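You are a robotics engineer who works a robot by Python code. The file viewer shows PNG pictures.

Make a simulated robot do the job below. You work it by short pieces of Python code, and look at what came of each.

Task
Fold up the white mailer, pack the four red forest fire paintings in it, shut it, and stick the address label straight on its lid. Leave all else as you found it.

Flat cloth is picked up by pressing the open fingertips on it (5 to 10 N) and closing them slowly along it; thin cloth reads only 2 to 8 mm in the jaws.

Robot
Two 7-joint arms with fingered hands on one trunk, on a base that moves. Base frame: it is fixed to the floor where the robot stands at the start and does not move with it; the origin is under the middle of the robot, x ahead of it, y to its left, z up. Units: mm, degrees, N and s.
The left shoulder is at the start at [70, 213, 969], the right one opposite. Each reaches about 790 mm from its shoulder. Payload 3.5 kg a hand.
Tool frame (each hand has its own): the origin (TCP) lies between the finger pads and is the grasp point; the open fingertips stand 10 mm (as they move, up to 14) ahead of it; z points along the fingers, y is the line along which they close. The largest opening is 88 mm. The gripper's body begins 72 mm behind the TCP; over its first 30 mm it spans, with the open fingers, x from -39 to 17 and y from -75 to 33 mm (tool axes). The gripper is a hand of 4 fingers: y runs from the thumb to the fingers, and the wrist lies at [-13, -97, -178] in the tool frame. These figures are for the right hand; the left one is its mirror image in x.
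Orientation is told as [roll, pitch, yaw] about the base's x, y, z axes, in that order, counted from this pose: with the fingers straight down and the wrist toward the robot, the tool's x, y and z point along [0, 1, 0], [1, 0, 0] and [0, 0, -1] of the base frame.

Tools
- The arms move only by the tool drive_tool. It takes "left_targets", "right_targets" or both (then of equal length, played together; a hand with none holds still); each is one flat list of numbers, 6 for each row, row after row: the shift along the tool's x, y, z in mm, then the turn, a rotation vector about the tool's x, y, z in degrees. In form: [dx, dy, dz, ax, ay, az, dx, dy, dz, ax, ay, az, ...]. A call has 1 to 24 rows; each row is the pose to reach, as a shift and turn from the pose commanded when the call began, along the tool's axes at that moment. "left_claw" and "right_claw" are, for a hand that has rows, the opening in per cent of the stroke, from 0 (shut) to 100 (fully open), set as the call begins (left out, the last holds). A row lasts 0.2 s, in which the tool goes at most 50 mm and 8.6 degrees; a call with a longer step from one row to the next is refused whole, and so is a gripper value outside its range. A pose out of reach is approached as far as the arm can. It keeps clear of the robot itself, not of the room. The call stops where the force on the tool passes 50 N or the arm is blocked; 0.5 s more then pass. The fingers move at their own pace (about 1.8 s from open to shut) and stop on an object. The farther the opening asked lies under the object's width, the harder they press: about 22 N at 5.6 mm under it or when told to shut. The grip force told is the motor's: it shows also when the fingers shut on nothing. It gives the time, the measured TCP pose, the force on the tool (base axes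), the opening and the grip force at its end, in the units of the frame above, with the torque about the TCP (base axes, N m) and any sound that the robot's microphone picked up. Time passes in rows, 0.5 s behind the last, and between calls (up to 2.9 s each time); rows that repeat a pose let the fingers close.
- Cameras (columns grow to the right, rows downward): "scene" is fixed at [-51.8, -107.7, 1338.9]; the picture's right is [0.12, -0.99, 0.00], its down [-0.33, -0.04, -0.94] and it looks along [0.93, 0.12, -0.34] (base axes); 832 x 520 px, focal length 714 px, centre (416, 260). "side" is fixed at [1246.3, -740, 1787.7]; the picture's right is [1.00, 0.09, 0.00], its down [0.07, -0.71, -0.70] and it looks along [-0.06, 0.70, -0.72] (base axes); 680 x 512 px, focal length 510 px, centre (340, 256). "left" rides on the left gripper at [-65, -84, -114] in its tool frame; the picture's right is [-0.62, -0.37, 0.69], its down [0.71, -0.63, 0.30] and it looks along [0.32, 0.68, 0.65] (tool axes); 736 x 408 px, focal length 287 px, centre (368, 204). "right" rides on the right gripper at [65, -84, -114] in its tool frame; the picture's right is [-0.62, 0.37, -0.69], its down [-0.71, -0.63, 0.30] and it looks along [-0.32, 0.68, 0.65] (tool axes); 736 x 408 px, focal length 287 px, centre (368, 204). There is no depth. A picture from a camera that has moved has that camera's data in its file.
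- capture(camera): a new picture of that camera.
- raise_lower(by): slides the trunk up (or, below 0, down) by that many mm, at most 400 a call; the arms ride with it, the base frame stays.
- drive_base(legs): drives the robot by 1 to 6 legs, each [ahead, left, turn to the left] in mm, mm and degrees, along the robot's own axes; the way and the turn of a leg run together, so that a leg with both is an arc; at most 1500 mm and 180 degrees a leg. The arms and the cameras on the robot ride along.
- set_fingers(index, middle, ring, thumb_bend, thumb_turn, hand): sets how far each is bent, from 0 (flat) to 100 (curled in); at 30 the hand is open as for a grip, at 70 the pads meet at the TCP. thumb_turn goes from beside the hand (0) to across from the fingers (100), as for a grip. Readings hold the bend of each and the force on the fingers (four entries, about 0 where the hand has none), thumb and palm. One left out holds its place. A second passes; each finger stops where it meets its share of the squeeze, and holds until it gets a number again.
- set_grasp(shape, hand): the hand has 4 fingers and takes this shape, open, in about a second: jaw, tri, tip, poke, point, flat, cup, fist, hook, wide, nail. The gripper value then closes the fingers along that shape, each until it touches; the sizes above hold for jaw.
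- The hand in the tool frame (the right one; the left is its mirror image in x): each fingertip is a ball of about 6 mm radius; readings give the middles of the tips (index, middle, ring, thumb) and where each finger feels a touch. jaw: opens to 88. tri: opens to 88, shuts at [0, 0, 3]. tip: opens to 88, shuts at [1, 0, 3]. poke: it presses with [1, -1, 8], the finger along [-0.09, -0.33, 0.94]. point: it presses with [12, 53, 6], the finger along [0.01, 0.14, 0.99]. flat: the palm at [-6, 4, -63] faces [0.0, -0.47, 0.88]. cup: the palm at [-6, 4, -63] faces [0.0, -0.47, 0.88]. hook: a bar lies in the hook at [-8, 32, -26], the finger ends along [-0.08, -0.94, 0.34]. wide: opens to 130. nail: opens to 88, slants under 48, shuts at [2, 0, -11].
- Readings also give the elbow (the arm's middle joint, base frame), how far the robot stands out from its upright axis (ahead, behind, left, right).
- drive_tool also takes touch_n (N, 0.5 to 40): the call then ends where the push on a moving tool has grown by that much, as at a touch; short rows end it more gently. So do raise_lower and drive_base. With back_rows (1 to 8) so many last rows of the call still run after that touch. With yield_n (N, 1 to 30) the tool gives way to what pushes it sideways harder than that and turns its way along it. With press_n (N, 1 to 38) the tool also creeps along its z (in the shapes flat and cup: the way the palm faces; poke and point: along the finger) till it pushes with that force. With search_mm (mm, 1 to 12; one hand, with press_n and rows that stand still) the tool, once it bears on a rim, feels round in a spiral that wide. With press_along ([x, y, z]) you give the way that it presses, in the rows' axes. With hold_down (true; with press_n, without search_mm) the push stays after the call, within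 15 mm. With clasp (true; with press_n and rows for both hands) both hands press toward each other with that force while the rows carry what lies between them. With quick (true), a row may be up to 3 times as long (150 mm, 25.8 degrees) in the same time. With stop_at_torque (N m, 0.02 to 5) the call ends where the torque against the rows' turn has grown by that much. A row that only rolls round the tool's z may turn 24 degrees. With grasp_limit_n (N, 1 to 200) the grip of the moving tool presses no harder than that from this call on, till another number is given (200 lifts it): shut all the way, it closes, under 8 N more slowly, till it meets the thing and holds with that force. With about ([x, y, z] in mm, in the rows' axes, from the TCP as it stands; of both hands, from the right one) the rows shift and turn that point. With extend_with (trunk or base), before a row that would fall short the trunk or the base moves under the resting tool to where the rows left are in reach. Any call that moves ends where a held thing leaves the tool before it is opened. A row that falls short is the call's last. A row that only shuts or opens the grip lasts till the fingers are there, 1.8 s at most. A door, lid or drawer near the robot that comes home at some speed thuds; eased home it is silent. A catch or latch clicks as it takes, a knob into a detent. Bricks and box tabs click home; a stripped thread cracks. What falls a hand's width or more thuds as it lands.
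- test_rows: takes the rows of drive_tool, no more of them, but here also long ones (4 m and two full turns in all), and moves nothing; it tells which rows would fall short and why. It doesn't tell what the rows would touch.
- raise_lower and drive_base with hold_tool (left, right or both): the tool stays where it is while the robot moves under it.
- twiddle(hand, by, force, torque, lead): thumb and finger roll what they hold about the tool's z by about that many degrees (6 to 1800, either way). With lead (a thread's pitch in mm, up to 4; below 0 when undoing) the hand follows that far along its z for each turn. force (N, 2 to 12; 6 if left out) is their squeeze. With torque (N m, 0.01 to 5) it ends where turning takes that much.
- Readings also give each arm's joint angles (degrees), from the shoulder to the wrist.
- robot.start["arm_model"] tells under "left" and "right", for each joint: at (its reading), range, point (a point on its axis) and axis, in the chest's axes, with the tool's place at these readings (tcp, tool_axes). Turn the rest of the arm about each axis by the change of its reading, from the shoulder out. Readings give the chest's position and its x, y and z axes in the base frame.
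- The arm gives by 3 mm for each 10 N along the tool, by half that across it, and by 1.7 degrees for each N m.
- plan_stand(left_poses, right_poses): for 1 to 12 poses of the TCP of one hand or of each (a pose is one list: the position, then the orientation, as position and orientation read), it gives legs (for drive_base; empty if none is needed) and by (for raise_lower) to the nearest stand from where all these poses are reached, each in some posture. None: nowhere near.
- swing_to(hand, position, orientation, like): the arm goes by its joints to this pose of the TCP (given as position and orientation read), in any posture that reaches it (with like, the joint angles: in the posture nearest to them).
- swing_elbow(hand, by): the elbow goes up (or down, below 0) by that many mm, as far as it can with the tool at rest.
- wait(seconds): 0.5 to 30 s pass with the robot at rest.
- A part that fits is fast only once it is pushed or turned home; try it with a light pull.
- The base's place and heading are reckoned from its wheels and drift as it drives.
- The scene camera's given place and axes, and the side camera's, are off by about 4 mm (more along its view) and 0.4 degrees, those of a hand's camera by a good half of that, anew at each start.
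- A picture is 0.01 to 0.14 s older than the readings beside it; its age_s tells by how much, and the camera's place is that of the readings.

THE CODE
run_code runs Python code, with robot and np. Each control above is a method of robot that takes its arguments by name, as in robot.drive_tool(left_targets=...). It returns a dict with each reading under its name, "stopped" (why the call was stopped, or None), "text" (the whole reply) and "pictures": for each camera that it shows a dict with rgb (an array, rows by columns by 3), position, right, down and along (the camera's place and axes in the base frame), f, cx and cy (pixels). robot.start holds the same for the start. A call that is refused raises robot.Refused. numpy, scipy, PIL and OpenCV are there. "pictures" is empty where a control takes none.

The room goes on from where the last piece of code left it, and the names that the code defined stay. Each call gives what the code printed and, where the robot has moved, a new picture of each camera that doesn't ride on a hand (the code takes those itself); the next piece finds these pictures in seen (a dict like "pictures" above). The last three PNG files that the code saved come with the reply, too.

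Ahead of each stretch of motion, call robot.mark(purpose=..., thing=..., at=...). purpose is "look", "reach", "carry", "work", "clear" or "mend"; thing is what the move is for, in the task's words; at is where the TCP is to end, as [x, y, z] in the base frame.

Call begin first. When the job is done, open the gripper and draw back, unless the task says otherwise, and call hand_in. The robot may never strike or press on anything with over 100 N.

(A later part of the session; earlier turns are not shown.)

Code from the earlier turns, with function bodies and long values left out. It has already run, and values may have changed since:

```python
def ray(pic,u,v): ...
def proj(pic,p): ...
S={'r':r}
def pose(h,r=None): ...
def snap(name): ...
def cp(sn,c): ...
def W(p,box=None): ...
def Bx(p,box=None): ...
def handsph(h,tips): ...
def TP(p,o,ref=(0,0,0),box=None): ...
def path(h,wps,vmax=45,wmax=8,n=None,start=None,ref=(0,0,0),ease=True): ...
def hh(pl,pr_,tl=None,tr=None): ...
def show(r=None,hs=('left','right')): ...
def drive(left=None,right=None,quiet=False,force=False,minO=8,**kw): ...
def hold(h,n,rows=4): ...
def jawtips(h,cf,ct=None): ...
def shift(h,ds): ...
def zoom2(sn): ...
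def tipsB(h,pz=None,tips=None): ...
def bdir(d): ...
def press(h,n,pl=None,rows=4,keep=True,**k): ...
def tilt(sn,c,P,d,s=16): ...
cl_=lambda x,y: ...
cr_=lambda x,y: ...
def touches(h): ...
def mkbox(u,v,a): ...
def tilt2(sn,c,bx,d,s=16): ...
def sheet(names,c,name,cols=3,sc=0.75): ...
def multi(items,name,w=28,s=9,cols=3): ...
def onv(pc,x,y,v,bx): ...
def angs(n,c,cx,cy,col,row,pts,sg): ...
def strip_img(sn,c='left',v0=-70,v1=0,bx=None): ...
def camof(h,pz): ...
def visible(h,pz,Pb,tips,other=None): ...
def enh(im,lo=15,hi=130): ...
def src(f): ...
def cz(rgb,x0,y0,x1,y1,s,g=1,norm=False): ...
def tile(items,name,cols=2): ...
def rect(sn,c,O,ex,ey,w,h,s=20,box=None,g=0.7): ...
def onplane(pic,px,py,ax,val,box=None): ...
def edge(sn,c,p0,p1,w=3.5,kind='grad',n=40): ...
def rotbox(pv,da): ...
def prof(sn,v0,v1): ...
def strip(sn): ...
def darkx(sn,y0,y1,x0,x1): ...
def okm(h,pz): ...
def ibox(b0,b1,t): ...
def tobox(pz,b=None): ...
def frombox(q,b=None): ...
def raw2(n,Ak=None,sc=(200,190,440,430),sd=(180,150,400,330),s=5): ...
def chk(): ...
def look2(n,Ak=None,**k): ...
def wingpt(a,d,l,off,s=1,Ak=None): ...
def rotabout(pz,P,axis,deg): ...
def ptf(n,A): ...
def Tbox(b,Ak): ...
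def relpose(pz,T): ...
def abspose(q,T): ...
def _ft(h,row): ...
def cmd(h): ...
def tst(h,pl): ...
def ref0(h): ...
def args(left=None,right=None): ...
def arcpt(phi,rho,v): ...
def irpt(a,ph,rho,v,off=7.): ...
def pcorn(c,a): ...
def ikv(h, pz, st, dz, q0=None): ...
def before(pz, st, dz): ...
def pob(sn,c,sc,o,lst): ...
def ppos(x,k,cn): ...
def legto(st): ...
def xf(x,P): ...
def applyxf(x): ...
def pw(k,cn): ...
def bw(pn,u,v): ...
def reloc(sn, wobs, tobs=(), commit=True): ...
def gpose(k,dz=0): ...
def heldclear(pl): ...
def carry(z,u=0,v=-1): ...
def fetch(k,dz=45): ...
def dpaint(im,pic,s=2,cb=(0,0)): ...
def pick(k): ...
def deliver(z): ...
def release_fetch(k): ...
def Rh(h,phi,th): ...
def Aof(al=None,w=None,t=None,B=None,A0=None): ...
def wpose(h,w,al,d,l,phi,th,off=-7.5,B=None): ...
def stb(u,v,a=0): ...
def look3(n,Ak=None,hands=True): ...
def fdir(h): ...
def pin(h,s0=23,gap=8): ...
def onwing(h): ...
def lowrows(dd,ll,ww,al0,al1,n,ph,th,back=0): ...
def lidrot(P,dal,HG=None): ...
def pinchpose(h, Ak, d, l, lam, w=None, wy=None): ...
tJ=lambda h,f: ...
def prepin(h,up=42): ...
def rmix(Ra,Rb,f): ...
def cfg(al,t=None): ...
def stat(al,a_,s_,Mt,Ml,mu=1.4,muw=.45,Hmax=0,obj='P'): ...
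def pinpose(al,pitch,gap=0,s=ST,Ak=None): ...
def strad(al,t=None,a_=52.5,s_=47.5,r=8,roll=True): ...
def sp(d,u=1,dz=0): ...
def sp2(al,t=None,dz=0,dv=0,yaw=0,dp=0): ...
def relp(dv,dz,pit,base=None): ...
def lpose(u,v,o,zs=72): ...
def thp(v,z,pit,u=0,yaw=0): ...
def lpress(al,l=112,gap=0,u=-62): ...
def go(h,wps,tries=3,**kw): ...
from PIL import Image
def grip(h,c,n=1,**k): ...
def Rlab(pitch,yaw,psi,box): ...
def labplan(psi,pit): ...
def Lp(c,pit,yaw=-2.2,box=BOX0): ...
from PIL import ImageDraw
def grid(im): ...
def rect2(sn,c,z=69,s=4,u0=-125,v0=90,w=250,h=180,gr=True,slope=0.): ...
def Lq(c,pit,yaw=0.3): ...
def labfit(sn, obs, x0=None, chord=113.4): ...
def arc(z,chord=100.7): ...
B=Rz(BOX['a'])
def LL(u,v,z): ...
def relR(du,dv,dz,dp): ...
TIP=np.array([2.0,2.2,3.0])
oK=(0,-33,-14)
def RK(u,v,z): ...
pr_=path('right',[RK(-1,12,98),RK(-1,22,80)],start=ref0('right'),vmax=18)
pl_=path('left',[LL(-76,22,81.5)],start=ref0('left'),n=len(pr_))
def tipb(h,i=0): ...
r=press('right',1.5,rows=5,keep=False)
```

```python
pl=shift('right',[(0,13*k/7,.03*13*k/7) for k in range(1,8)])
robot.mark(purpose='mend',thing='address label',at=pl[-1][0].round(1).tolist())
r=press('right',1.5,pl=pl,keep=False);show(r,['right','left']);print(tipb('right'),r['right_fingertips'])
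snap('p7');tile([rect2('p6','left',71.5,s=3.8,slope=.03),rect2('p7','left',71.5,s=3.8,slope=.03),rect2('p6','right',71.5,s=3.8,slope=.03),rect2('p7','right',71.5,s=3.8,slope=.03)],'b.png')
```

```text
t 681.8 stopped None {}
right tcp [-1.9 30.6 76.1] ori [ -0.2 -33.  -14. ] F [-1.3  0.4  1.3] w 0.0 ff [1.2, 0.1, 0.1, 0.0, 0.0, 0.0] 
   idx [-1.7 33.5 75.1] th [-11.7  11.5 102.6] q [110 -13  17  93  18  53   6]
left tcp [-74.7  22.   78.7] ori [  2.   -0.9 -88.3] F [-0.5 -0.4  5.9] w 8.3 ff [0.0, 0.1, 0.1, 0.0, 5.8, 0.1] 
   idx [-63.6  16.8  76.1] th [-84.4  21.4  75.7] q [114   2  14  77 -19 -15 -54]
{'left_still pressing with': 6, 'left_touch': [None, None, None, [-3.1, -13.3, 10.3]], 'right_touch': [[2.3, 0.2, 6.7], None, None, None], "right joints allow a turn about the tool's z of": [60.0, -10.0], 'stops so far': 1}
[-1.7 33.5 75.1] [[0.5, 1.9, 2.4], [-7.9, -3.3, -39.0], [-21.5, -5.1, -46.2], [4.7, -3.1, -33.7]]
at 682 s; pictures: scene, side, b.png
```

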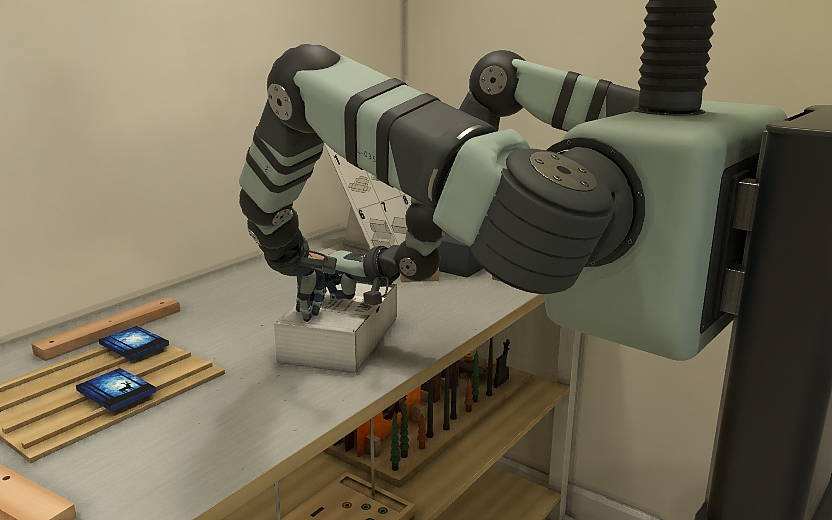

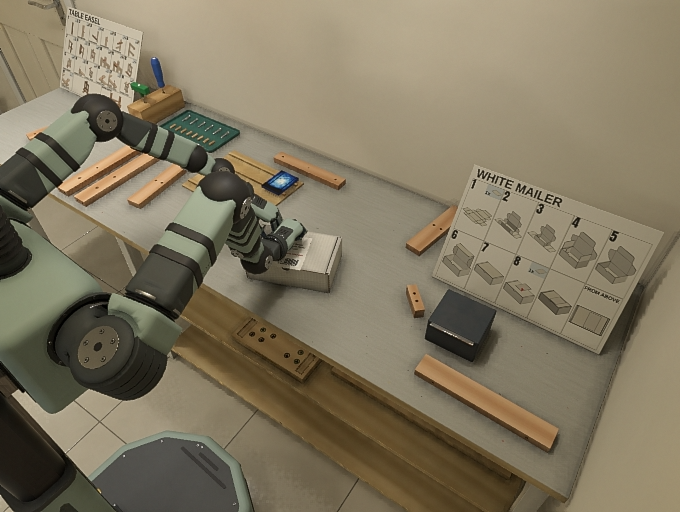

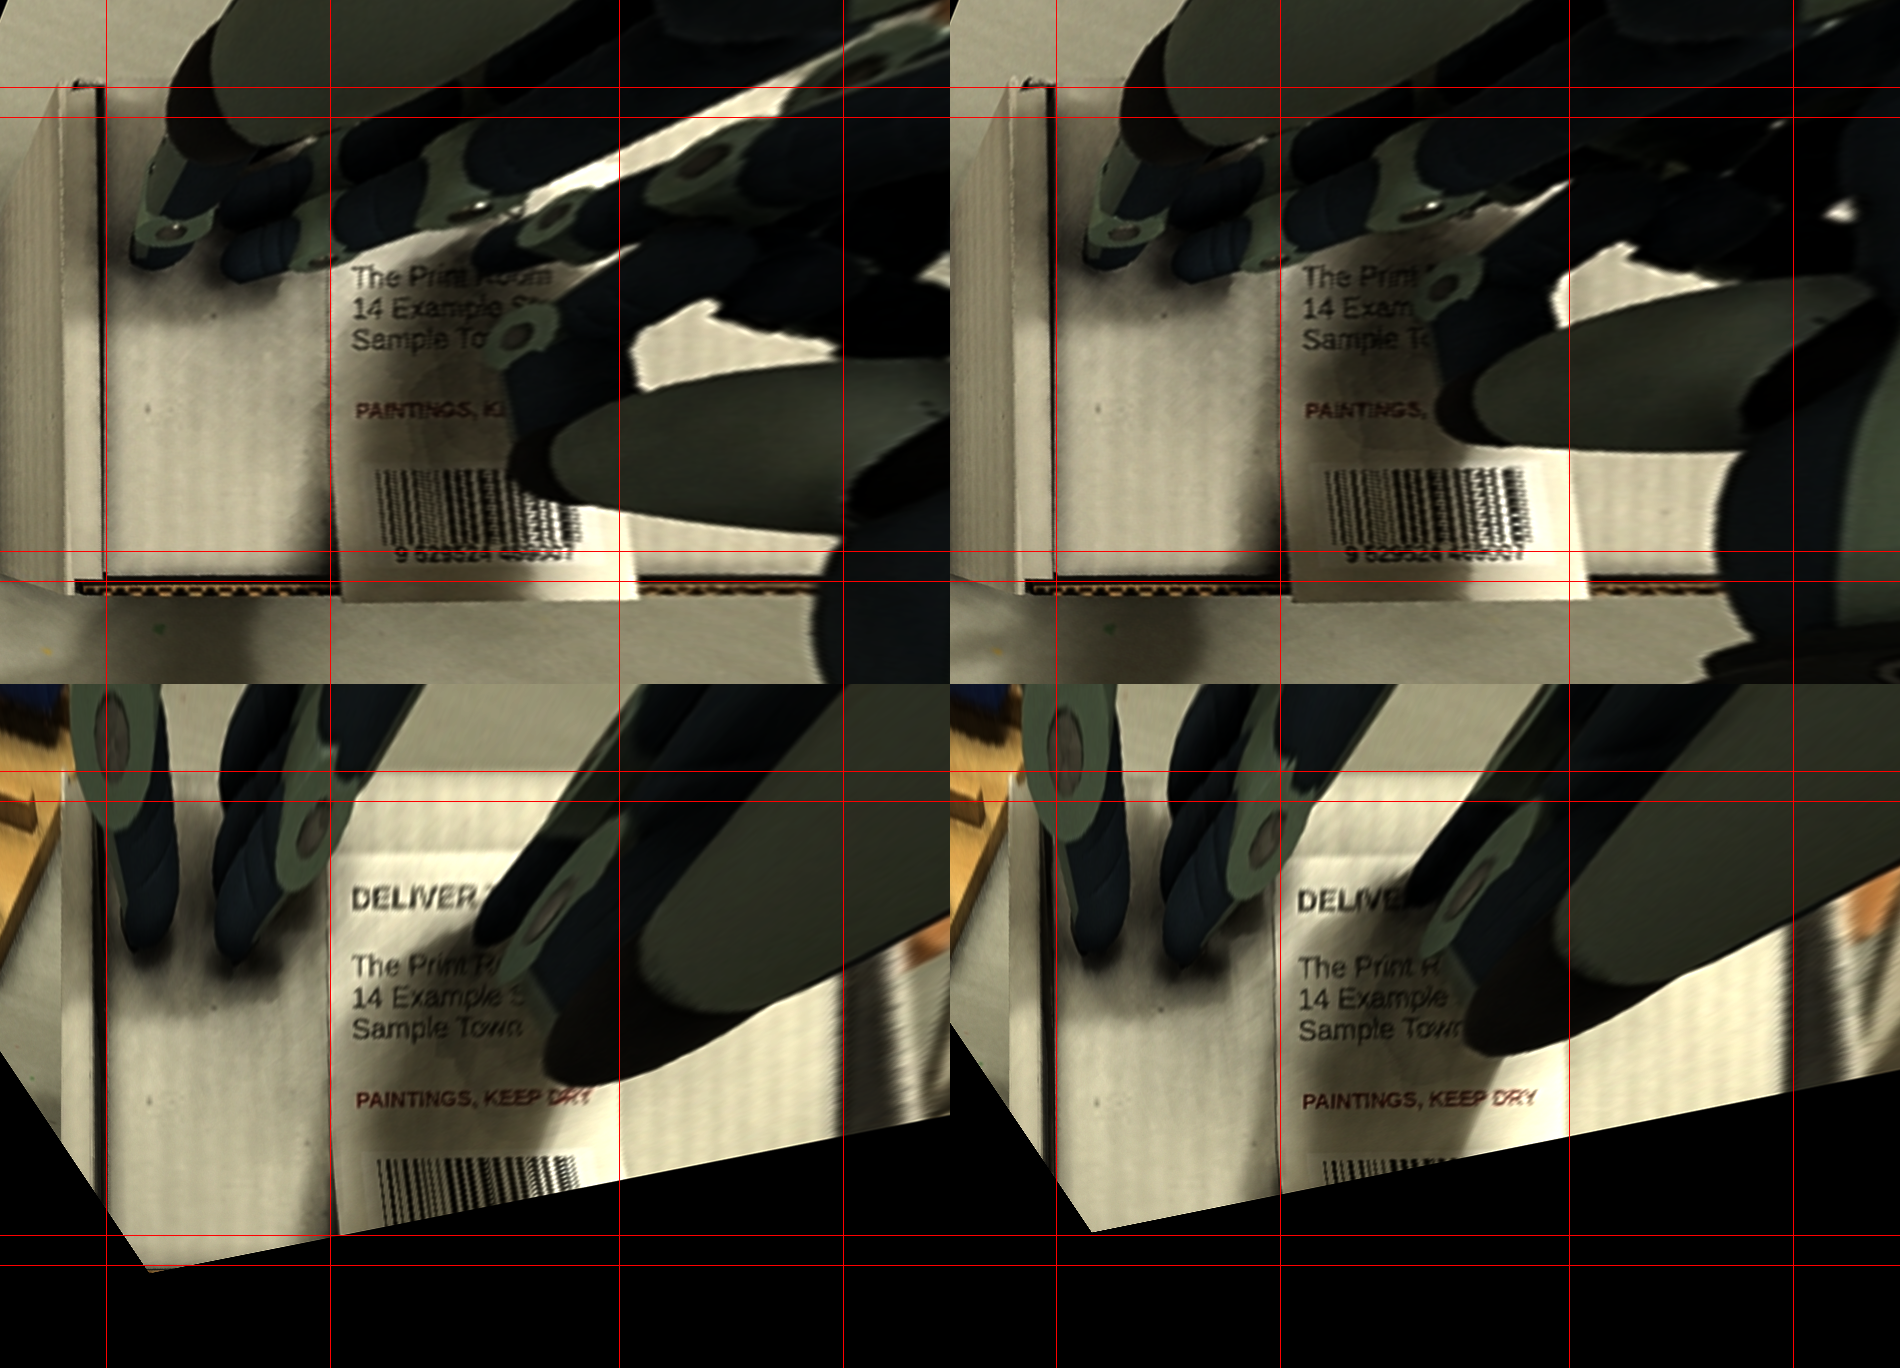

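```python
pc=cp('p4','right')
def onv(pc,x,y,v):
    o,d=ray(pc,x,y);o=Bx(o);d=B.T@d;return (o+d*(v-o[1])/d[1]).round(1)
for nm,x,y,v in (('nl',410,528,-67),('nr',566,692,-67),('nb',375,690,-67),('lab nl',168,300,-68.5),('lab r',765,875,-68.5),('wall',60,198,-67),('wall',830,945,-67)):
    print(nm,onv(pc,230+x/6,200+y/6,v))
im=cz(pc['rgb'],280,275,335,330,16).convert('RGB');a=np.array(im).astype(float);a=np.clip(a/90,0,1)**.8*255
im=Image.fromarray(a.astype(np.uint8));d=ImageDraw.Draw(im)
for z in (62,64,66,68):
    q=(proj(pc,W(np.array([[-14,-63,z],[22,-63,z]])[0]))-[280,275])*16;q2=(proj(pc,W([22,-63,z]))-[280,275])*16
    d.line([tuple(q),tuple(q2)],fill=(255,0,0));d.text(tuple(q2),str(z),fill=(255,0,0))
im.save('b.png')
```

```text
nl [ -8.7 -67.   70.3]
nr [ 12.3 -67.   69.6]
nb [ -0.8 -67.   59.2]
lab nl [-37.2 -68.5  70. ]
lab r [ 38.7 -68.5  70.4]
wall [-48.7 -67.   69.7]
wall [ 50.  -67.   69.9]
at 682 s; pictures: b.png
```

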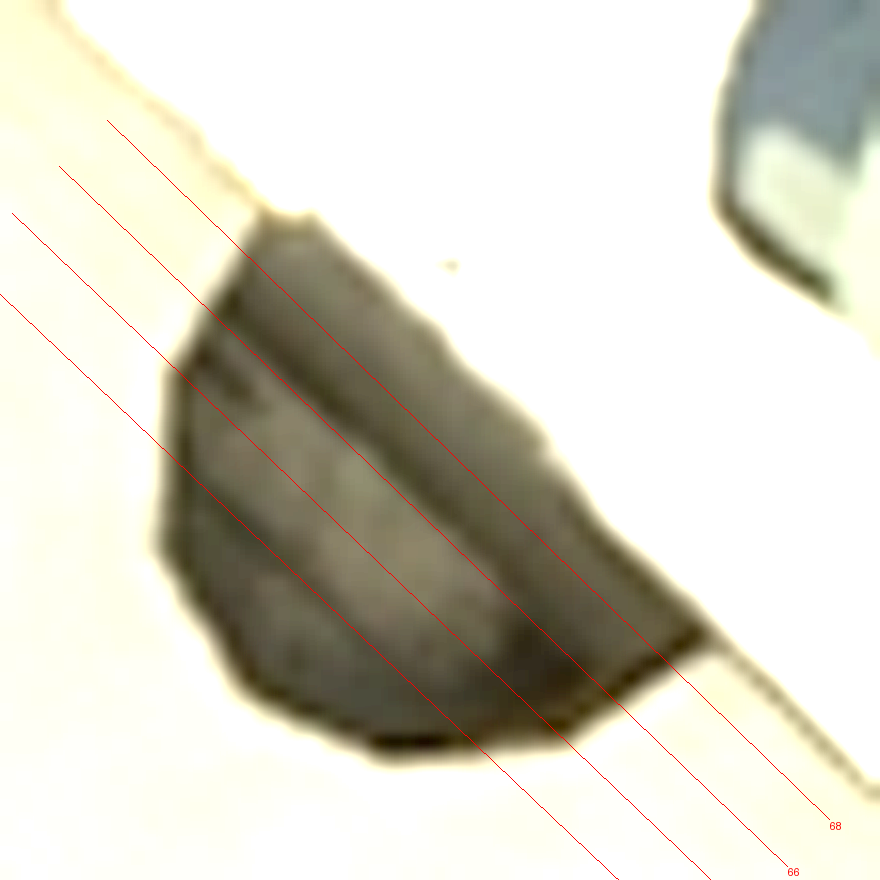

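```python
TIP=np.array([1.6,0.2,2.7]);oK=(0,-29,-12)
w=[TP((-1.5,32,84),(0,-33,-14),ref=TIP),RK(0,-25,93),RK(1.6,-74,90),RK(1.8,-81,80),RK(1.8,-80,72.3)]
pr_=path('right',w,start=ref0('right'),vmax=22)
print(len(pr_),min(hh([pose('left')],pr_)),[tuple(Bx(p+R@TIP).round()) for p,R in pr_])
robot.mark(purpose='mend',thing='address label',at=pr_[-1][0].round(1).tolist())
r=drive(right=pr_);print(tipb('right'),r['right_fingertips'])
snap('p8');tile([cz(cp('p8','left')['rgb'],380,20,540,180,5),cz(cp('p8','right')['rgb'],220,170,400,350,4),cz(cp('p8','scene')['rgb'],340,260,420,340,10),rect2('p8','left',71.5,s=3.8,slope=.03)],'b.png')
```

```text
8 (26, 'idx', 'th') [(np.float64(-1.0), np.float64(32.0), np.float64(84.0)), (np.float64(-1.0), np.float64(20.0), np.float64(89.0)), (np.float64(-1.0), np.float64(-3.0), np.float64(92.0)), (np.float64(0.0), np.float64(-26.0), np.float64(93.0)), (np.float64(1.0), np.float64(-46.0), np.float64(93.0)), (np.float64(1.0), np.float64(-66.0), np.float64(91.0)), (np.float64(2.0), np.float64(-80.0), np.float64(83.0)), (np.float64(2.0), np.float64(-80.0), np.float64(72.0))]
t 684.7 stopped None {}
right tcp [  6.1 -81.   75.3] ori [  0.2 -29.  -12.3] F [0.1 0.2 0. ] w 0.0 ff [0.0, 0.0, 0.0, 0.1, 0.0, 0.0] 
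   idx [  4.6 -79.7  73.4] th [ -2.4 -98.6 103.2] q [117  -7  14 118  10  67   1]
{'left_still pressing with': 6, 'left_touch': [[-8.4, 13.5, 11.4], None, None, [-2.7, -15.6, 10.8]], "right joints allow a turn about the tool's z of": [0.0, 0.0], 'stops so far': 1}
[  4.6 -79.7  73.4] [[1.8, -0.1, 2.1], [-7.9, -3.3, -39.0], [-21.5, -5.1, -46.2], [4.7, -3.1, -33.7]]
at 685 s; pictures: scene, side, b.png
```

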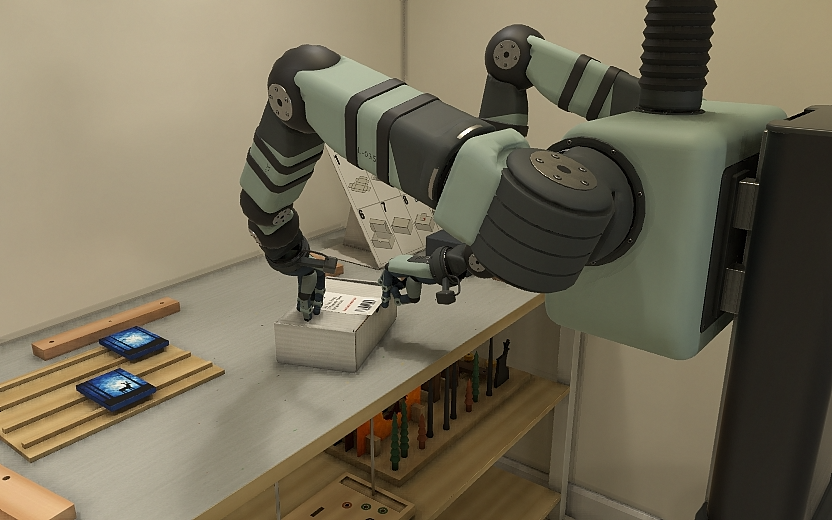

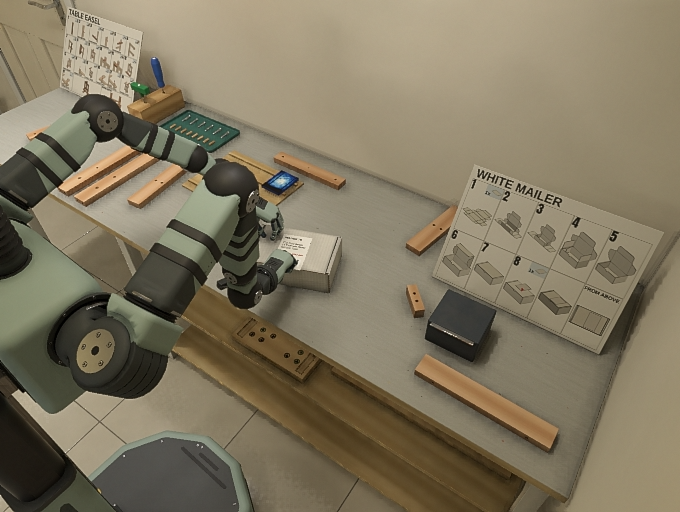

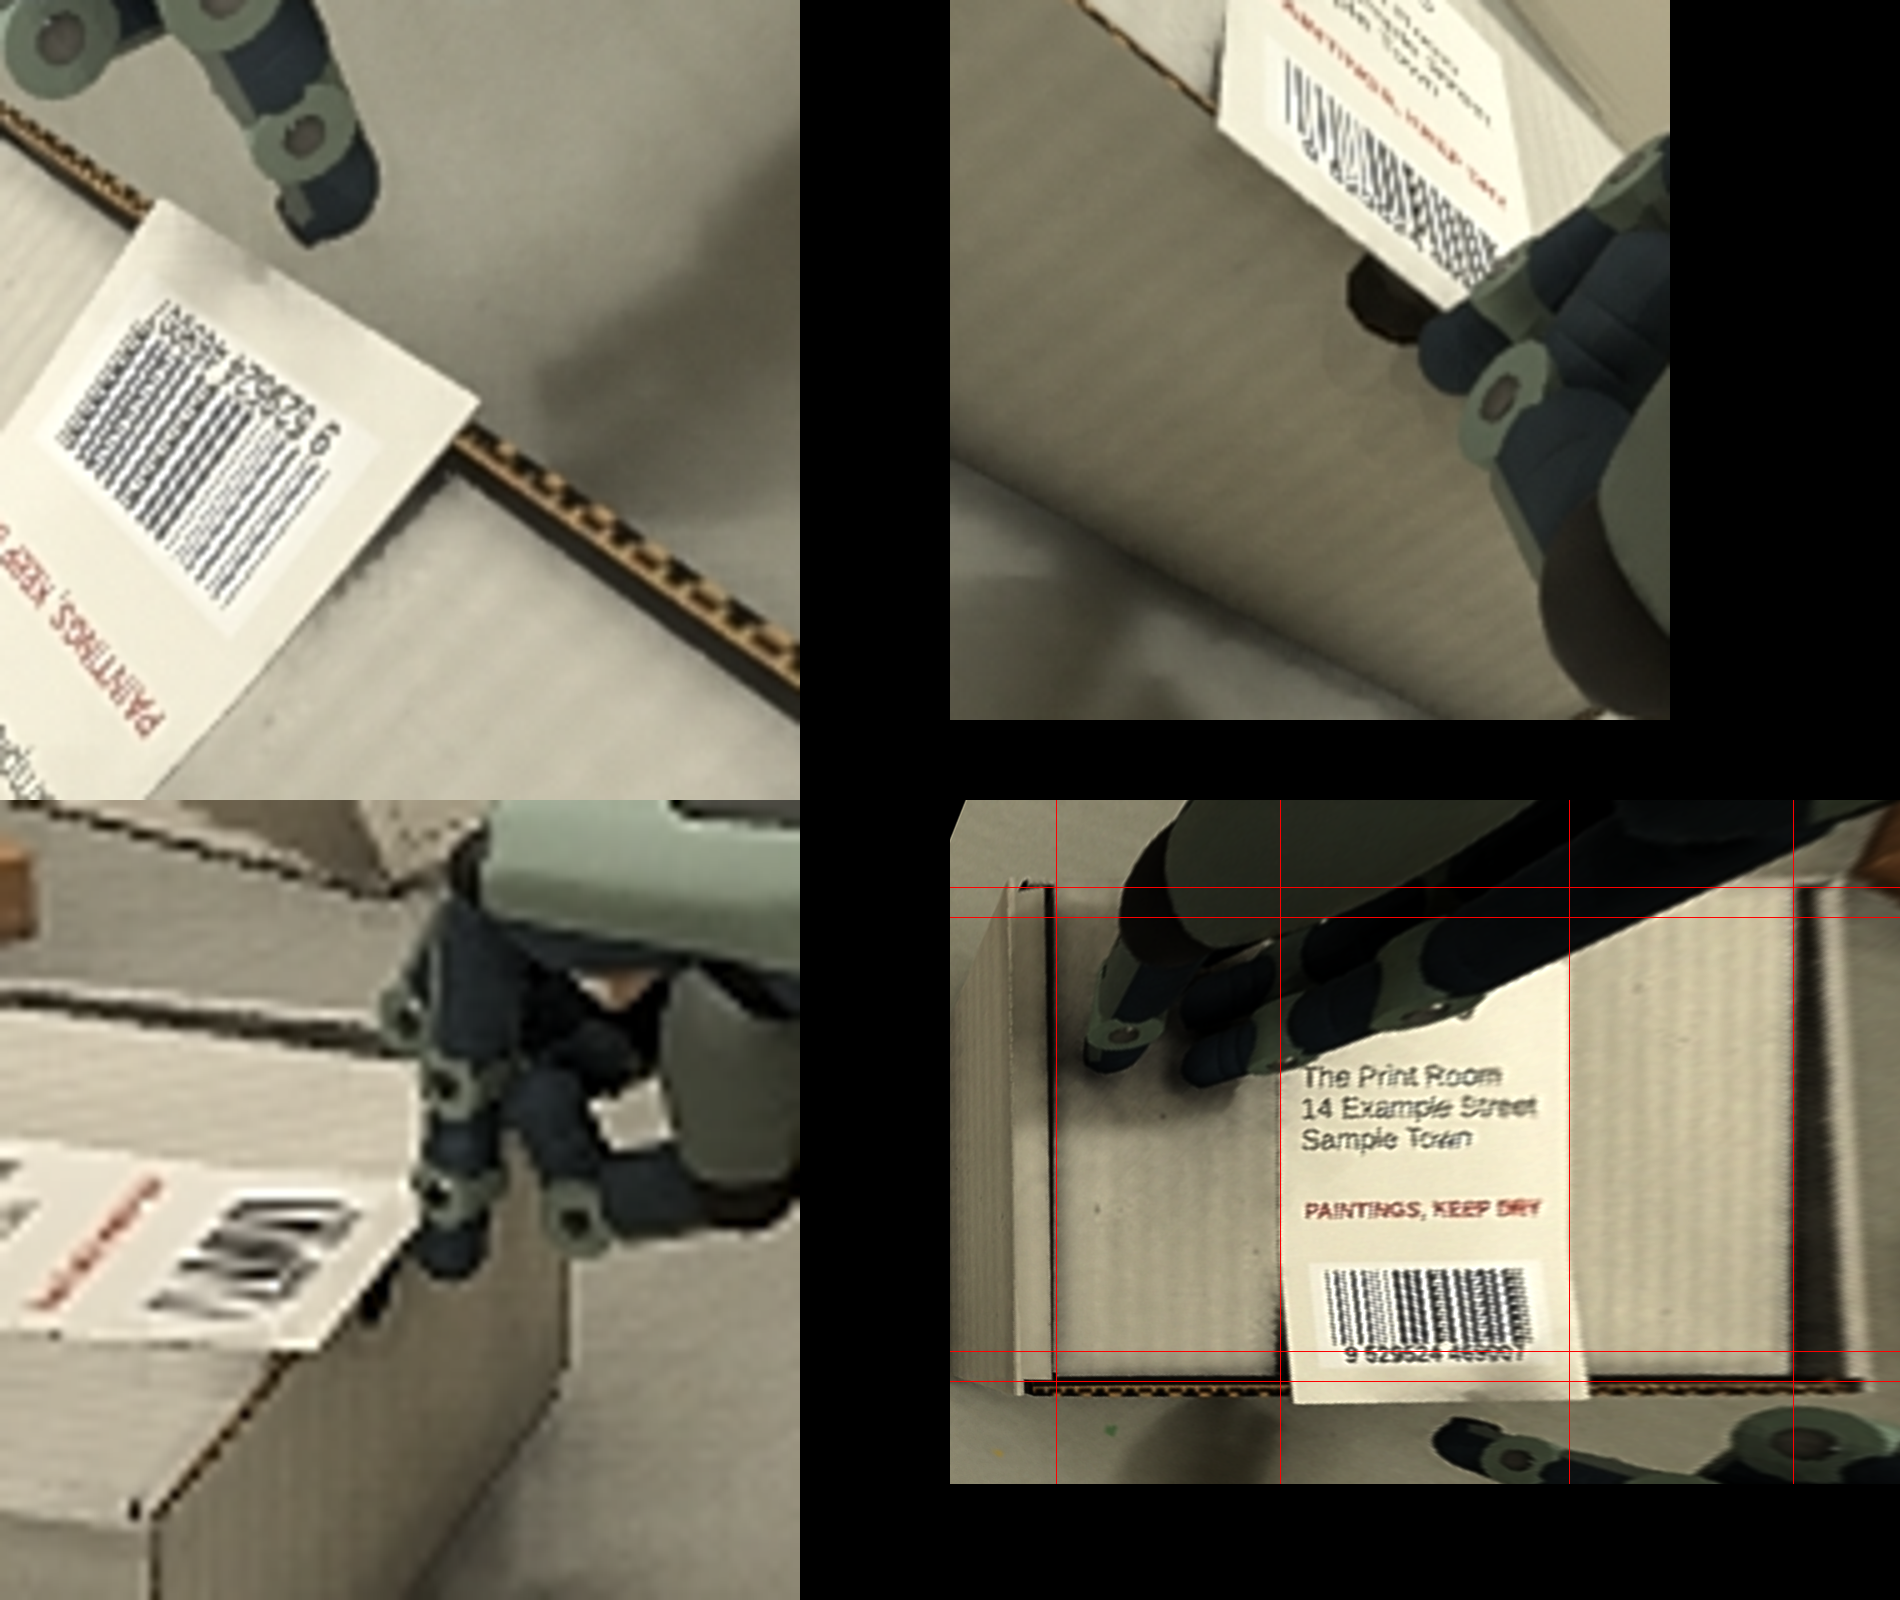

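```python
pr_=path('right',[RK(2,-77,72),RK(1.8,-70,71.8)],start=ref0('right'),n=7,ease=False)
robot.mark(purpose='mend',thing='address label',at=pr_[-1][0].round(1).tolist())
r=drive(right=pr_,touch_n=3);print(tipb('right'),r['right_fingertips']);show(r,['left'])
def view(n):
    snap(n);tile([cz(cp(n,'left')['rgb'],380,20,540,180,5),cz(cp(n,'right')['rgb'],220,170,400,350,4),cz(cp(n,'scene')['rgb'],320,260,420,340,9),rect2(n,'left',71.5,s=3.8,slope=.03)],'b.png')
view('p9')
```

```text
t 686.8 stopped stopped in row 7 (right hand): the force on the tool changed by as much as was asked; the commanded pose now lies on the row's line, as far along as the tool got {}
right tcp [  1.6 -74.3  72.7] ori [  0.2 -29.  -11.8] F [ 0.2 -1.5  0.6] w 0.0 ff [1.5, 0.0, 0.1, 0.0, 0.0, 0.0] 
   idx [ -0.3 -73.3  70.6] th [ -6.8 -92.  100.6] q [116  -8  14 117  10  66   1]
{'left_still pressing with': 6, 'left_touch': [None, None, None, [-2.7, -14.8, 9.4]], 'right_touch': [[4.6, 4.2, 5.7], None, None, None], "right joints allow a turn about the tool's z of": [0.0, 0.0], 'stops so far': 1, 'stopped in row 7 (right hand)': "the force on the tool changed by as much as was asked; the commanded pose now lies on the row's line, as far along as the tool got"}
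[ -0.3 -73.3  70.6] [[2.1, -0.5, 2.1], [-7.9, -3.3, -39.0], [-21.5, -5.1, -46.2], [4.7, -3.1, -33.7]]
t 686.8 stopped stopped in row 7 (right hand): the force on the tool changed by as much as was asked; the commanded pose now lies on the row's line, as far along as the tool got {}
left tcp [-74.3  20.8  80.7] ori [  2.2  -1.  -88.2] F [1.3 1.3 4.1] w 10.6 ff [0.0, 0.0, 0.1, 0.0, 4.5, 0.0] 
   idx [-64.2  15.7  78. ] th [-85.9  20.8  78.1] q [113   2  14  77 -19 -15 -54]
{'left_still pressing with': 6, 'left_touch': [None, None, None, [-2.7, -14.8, 9.4]], 'right_touch': [[4.6, 4.2, 5.7], None, None, None], "right joints allow a turn about the tool's z of": [0.0, 0.0], 'stops so far': 1, 'stopped in row 7 (right hand)': "the force on the tool changed by as much as was asked; the commanded pose now lies on the row's line, as far along as the tool got"}
at 687 s; pictures: scene, side, b.png
```

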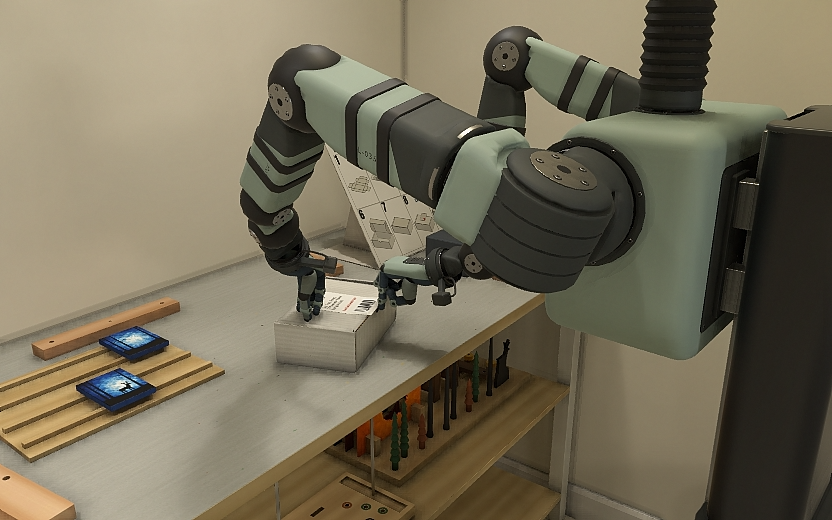

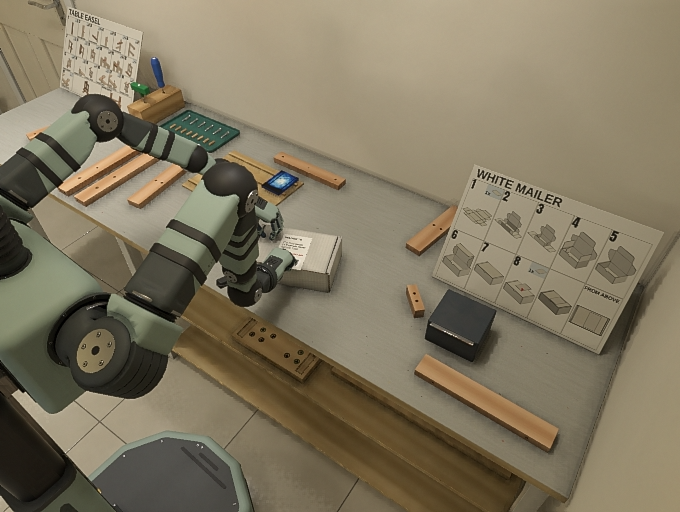

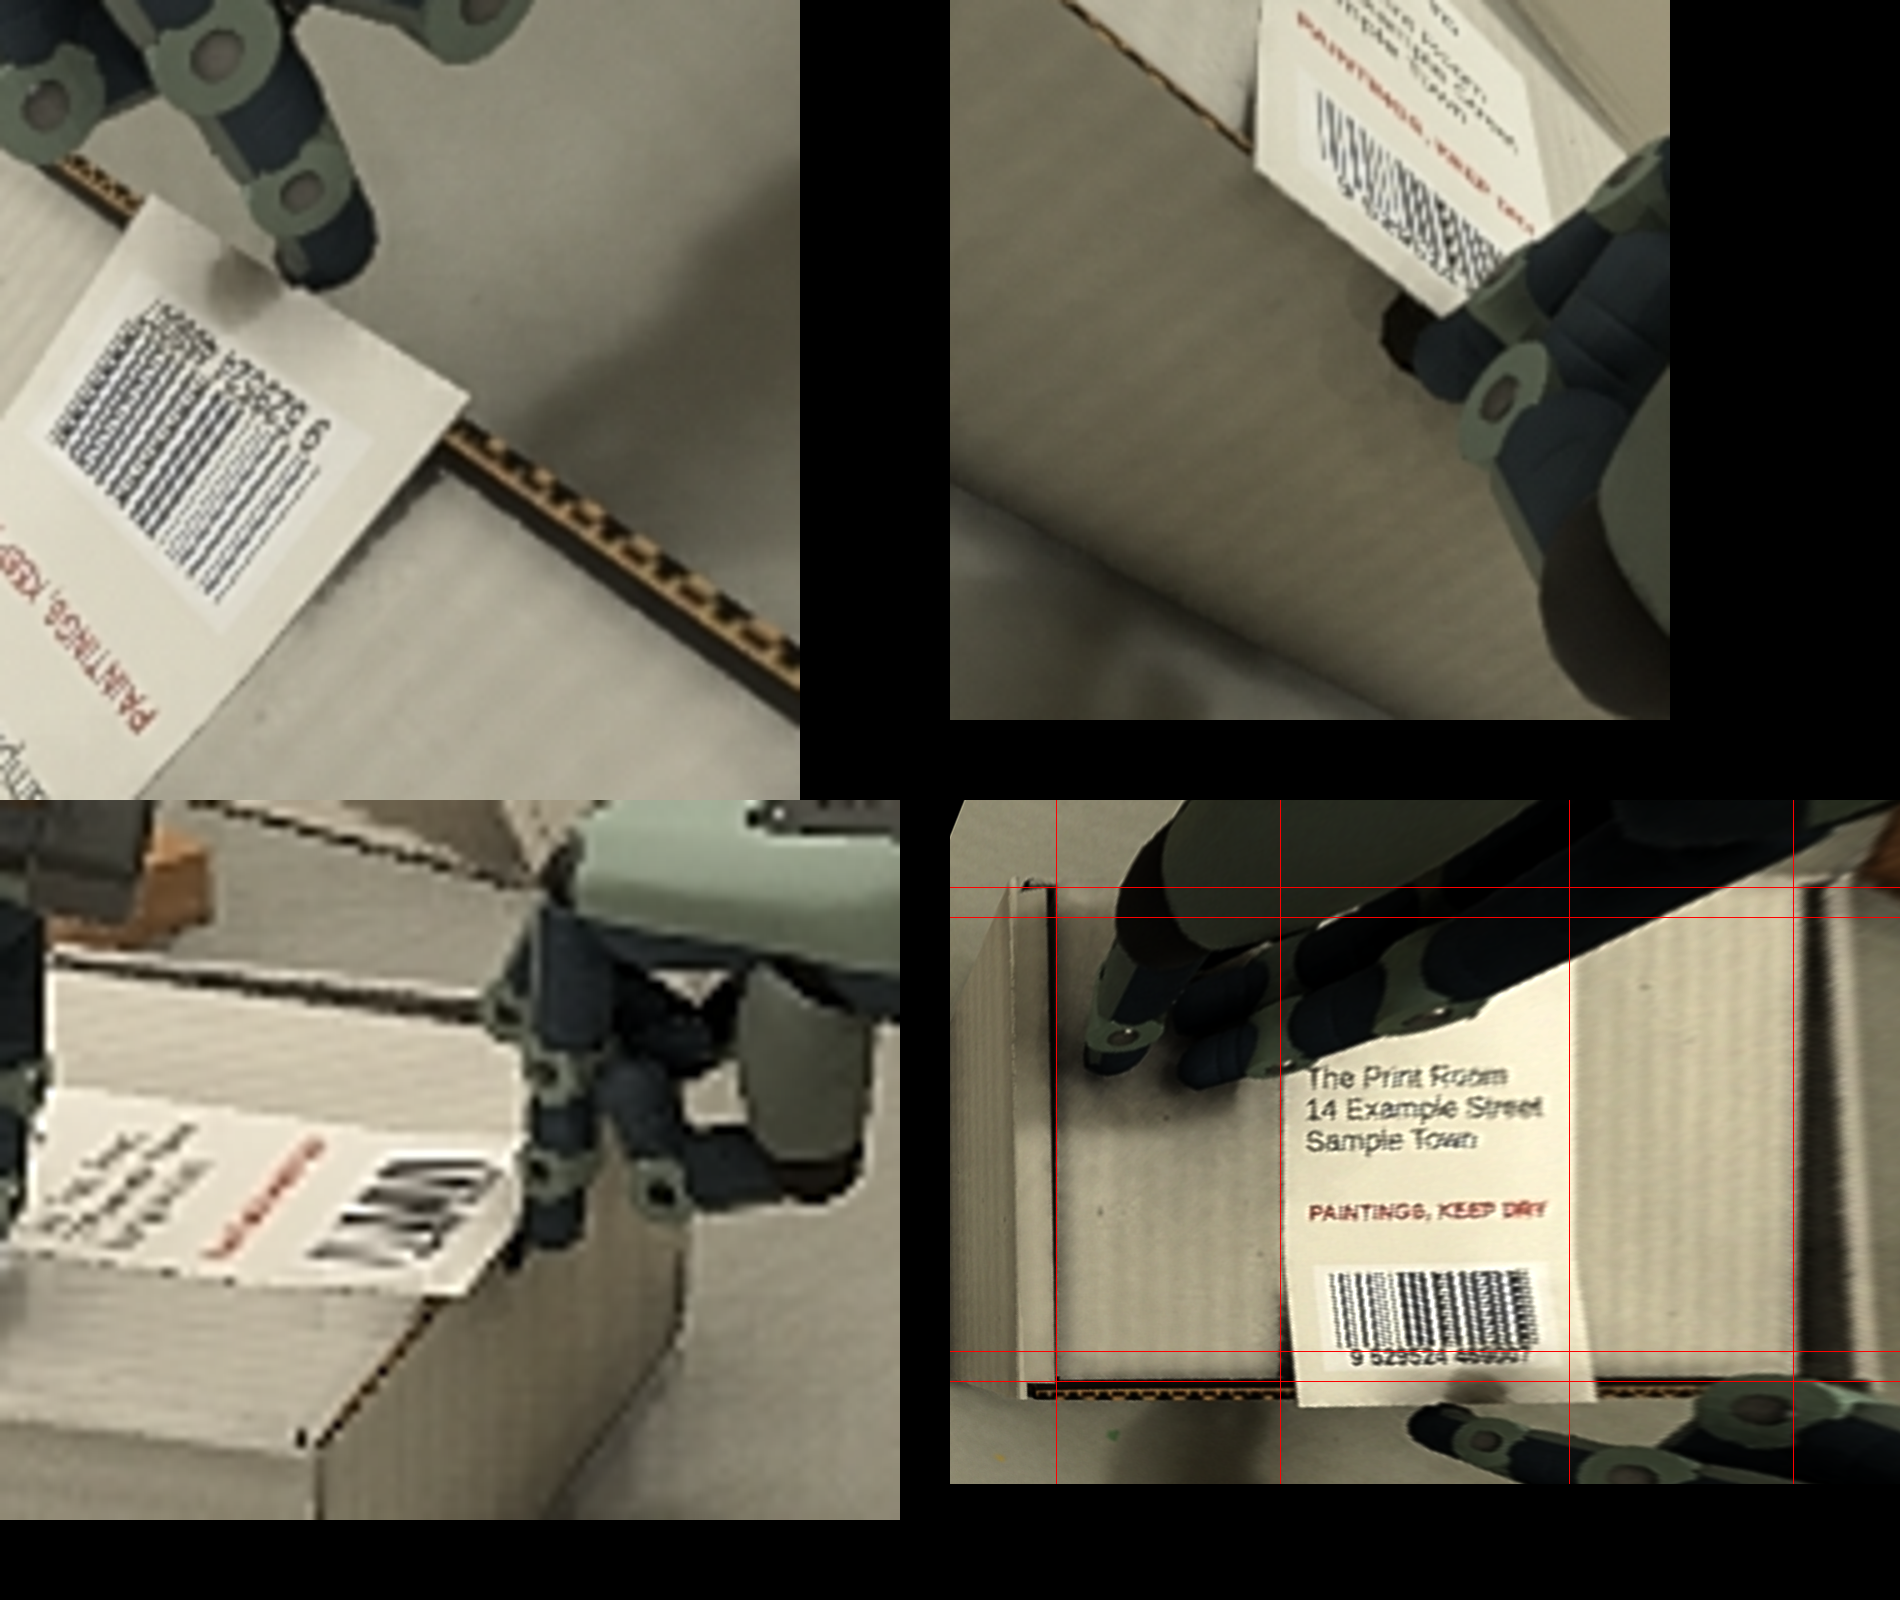

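```python
TH=np.array([0,-15.5,2.5])
def RT(u,v,z,pit=-56,yaw=0): return TP((u,v,z),(0,pit,yaw),ref=TH)
for yaw in (0,-6):
    w=[TP((2,-86,76),(0,-31,-12)),TP((2,-90,88),(0,-56,yaw)),RT(2,-80,62,-56,yaw),RT(2,-73,62,-56,yaw),RT(2,-72,77,-56,yaw),RT(2,-56,78,-56,yaw),RT(2,-40,115,-56,yaw),RT(2,-25,140,-62,yaw),RT(2,-40,85,-64,yaw),RT(2,-80,88,-60,yaw)]
    print(yaw,robot.test_rows(**args(None,w))['text'][:260])
    pz=RT(2,-73,62,-56,yaw);nm_,c,rad=handsph('right',jawtips('right',.2));q=Bx(pz[0]+c@pz[1].T);i=(q[:,2]-rad).argmin();print(nm_[i],q[i].round(),rad[i])
```

```text
0 every row is in reach
right fingertips at the last pose, as now bent (base frame): [[1051.0, 71.0, 902.0], [1053.0, 34.0, 921.0], [1064.0, 23.0, 923.0], [1041.0, 41.0, 919.0]]
cam [ -67. -220.   68.] 21.0
-6 every row is in reach
right fingertips at the last pose, as now bent (base frame): [[1051.0, 72.0, 902.0], [1050.0, 34.0, 921.0], [1060.0, 22.0, 923.0], [1039.0, 42.0, 919.0]]
cam [ -82. -212.   68.] 21.0
at 687 s; pictures: scene, side
```

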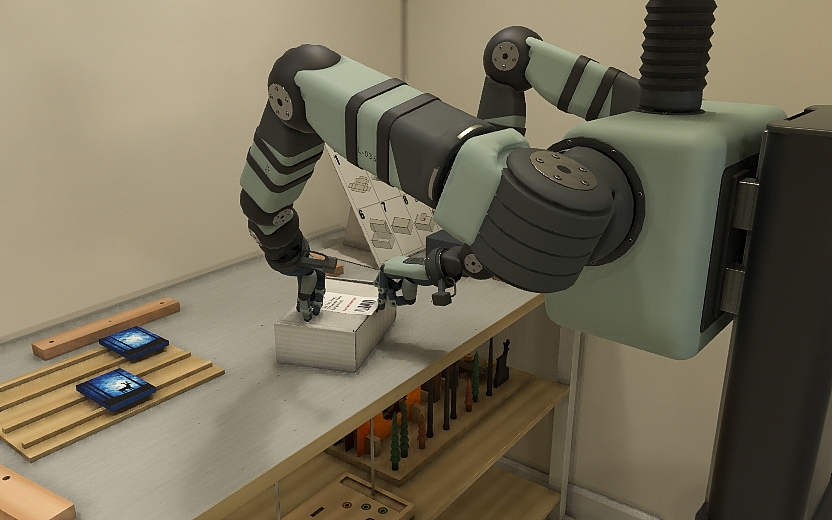

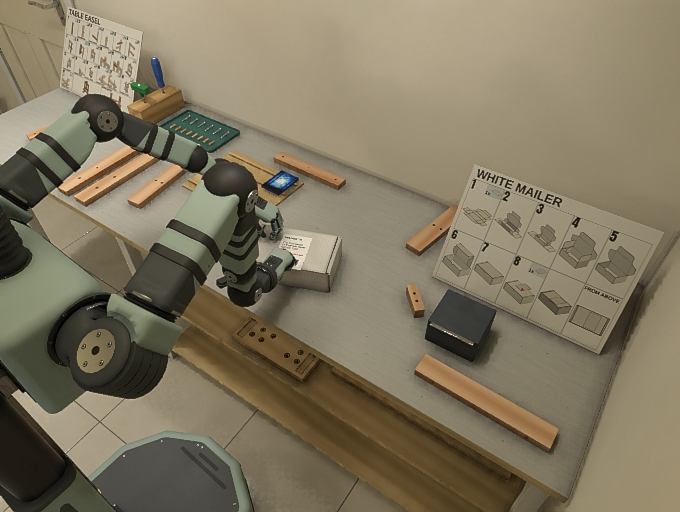

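```python
pr_=path('right',[TP((2,-84,75),(0,-31,-11)),TP((2,-90,88),(0,-56,0))],start=ref0('right'),vmax=20)
robot.mark(purpose='mend',thing='address label',at=pr_[-1][0].round(1).tolist())
r=drive(right=pr_,quiet=True)
S['r']=robot.set_grasp(shape='tri',hand='right')
pr_=path('right',[RT(2,-88,64),RT(2,-77,61)],start=ref0('right'),n=8)
robot.mark(purpose='mend',thing='address label',at=pr_[-1][0].round(1).tolist())
r=drive(right=pr_,right_claw=20);print(tipb('right',3),r['right_fingertips']);show(r,['left'])
view('q0')
```

```text
t 694.4 stopped None {}
right tcp [  2.5 -69.6  74.5] ori [ -0.4 -55.8   0.6] F [-0.5  0.5 -0.1] w 16.9 ff [0.0, 0.1, 0.0, 0.0, 0.0, 0.1] 
   idx [ -4.6 -62.4  82.4] th [  0.9 -73.   70.3] q [  55   40   65  102  -65   22 -130]
{'left_still pressing with': 6, 'left_touch': [None, None, None, [-2.9, -12.6, 10.1]], "right joints allow a turn about the tool's z of": [90.0, -160.0], 'stops so far': 1}
[  0.9 -73.   70.3] [[7.0, 10.6, 1.5], [-6.3, 11.2, 1.1], [-21.1, -5.9, -48.0], [1.6, -5.4, -0.5]]
t 694.4 stopped None {}
left tcp [-75.4  21.7  80.7] ori [  2.   -0.7 -88.3] F [-1.2  1.2  5.8] w 9.0 ff [0.1, 0.0, 0.0, 0.0, 6.1, 0.1] 
   idx [-65.3  16.4  78. ] th [-87.   21.6  78.1] q [114   2  14  77 -19 -15 -54]
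{'left_still pressing with': 6, 'left_touch': [None, None, None, [-2.9, -12.6, 10.1]], "right joints allow a turn about the tool's z of": [90.0, -160.0], 'stops so far': 1}
at 694 s; pictures: scene, side, b.png
```

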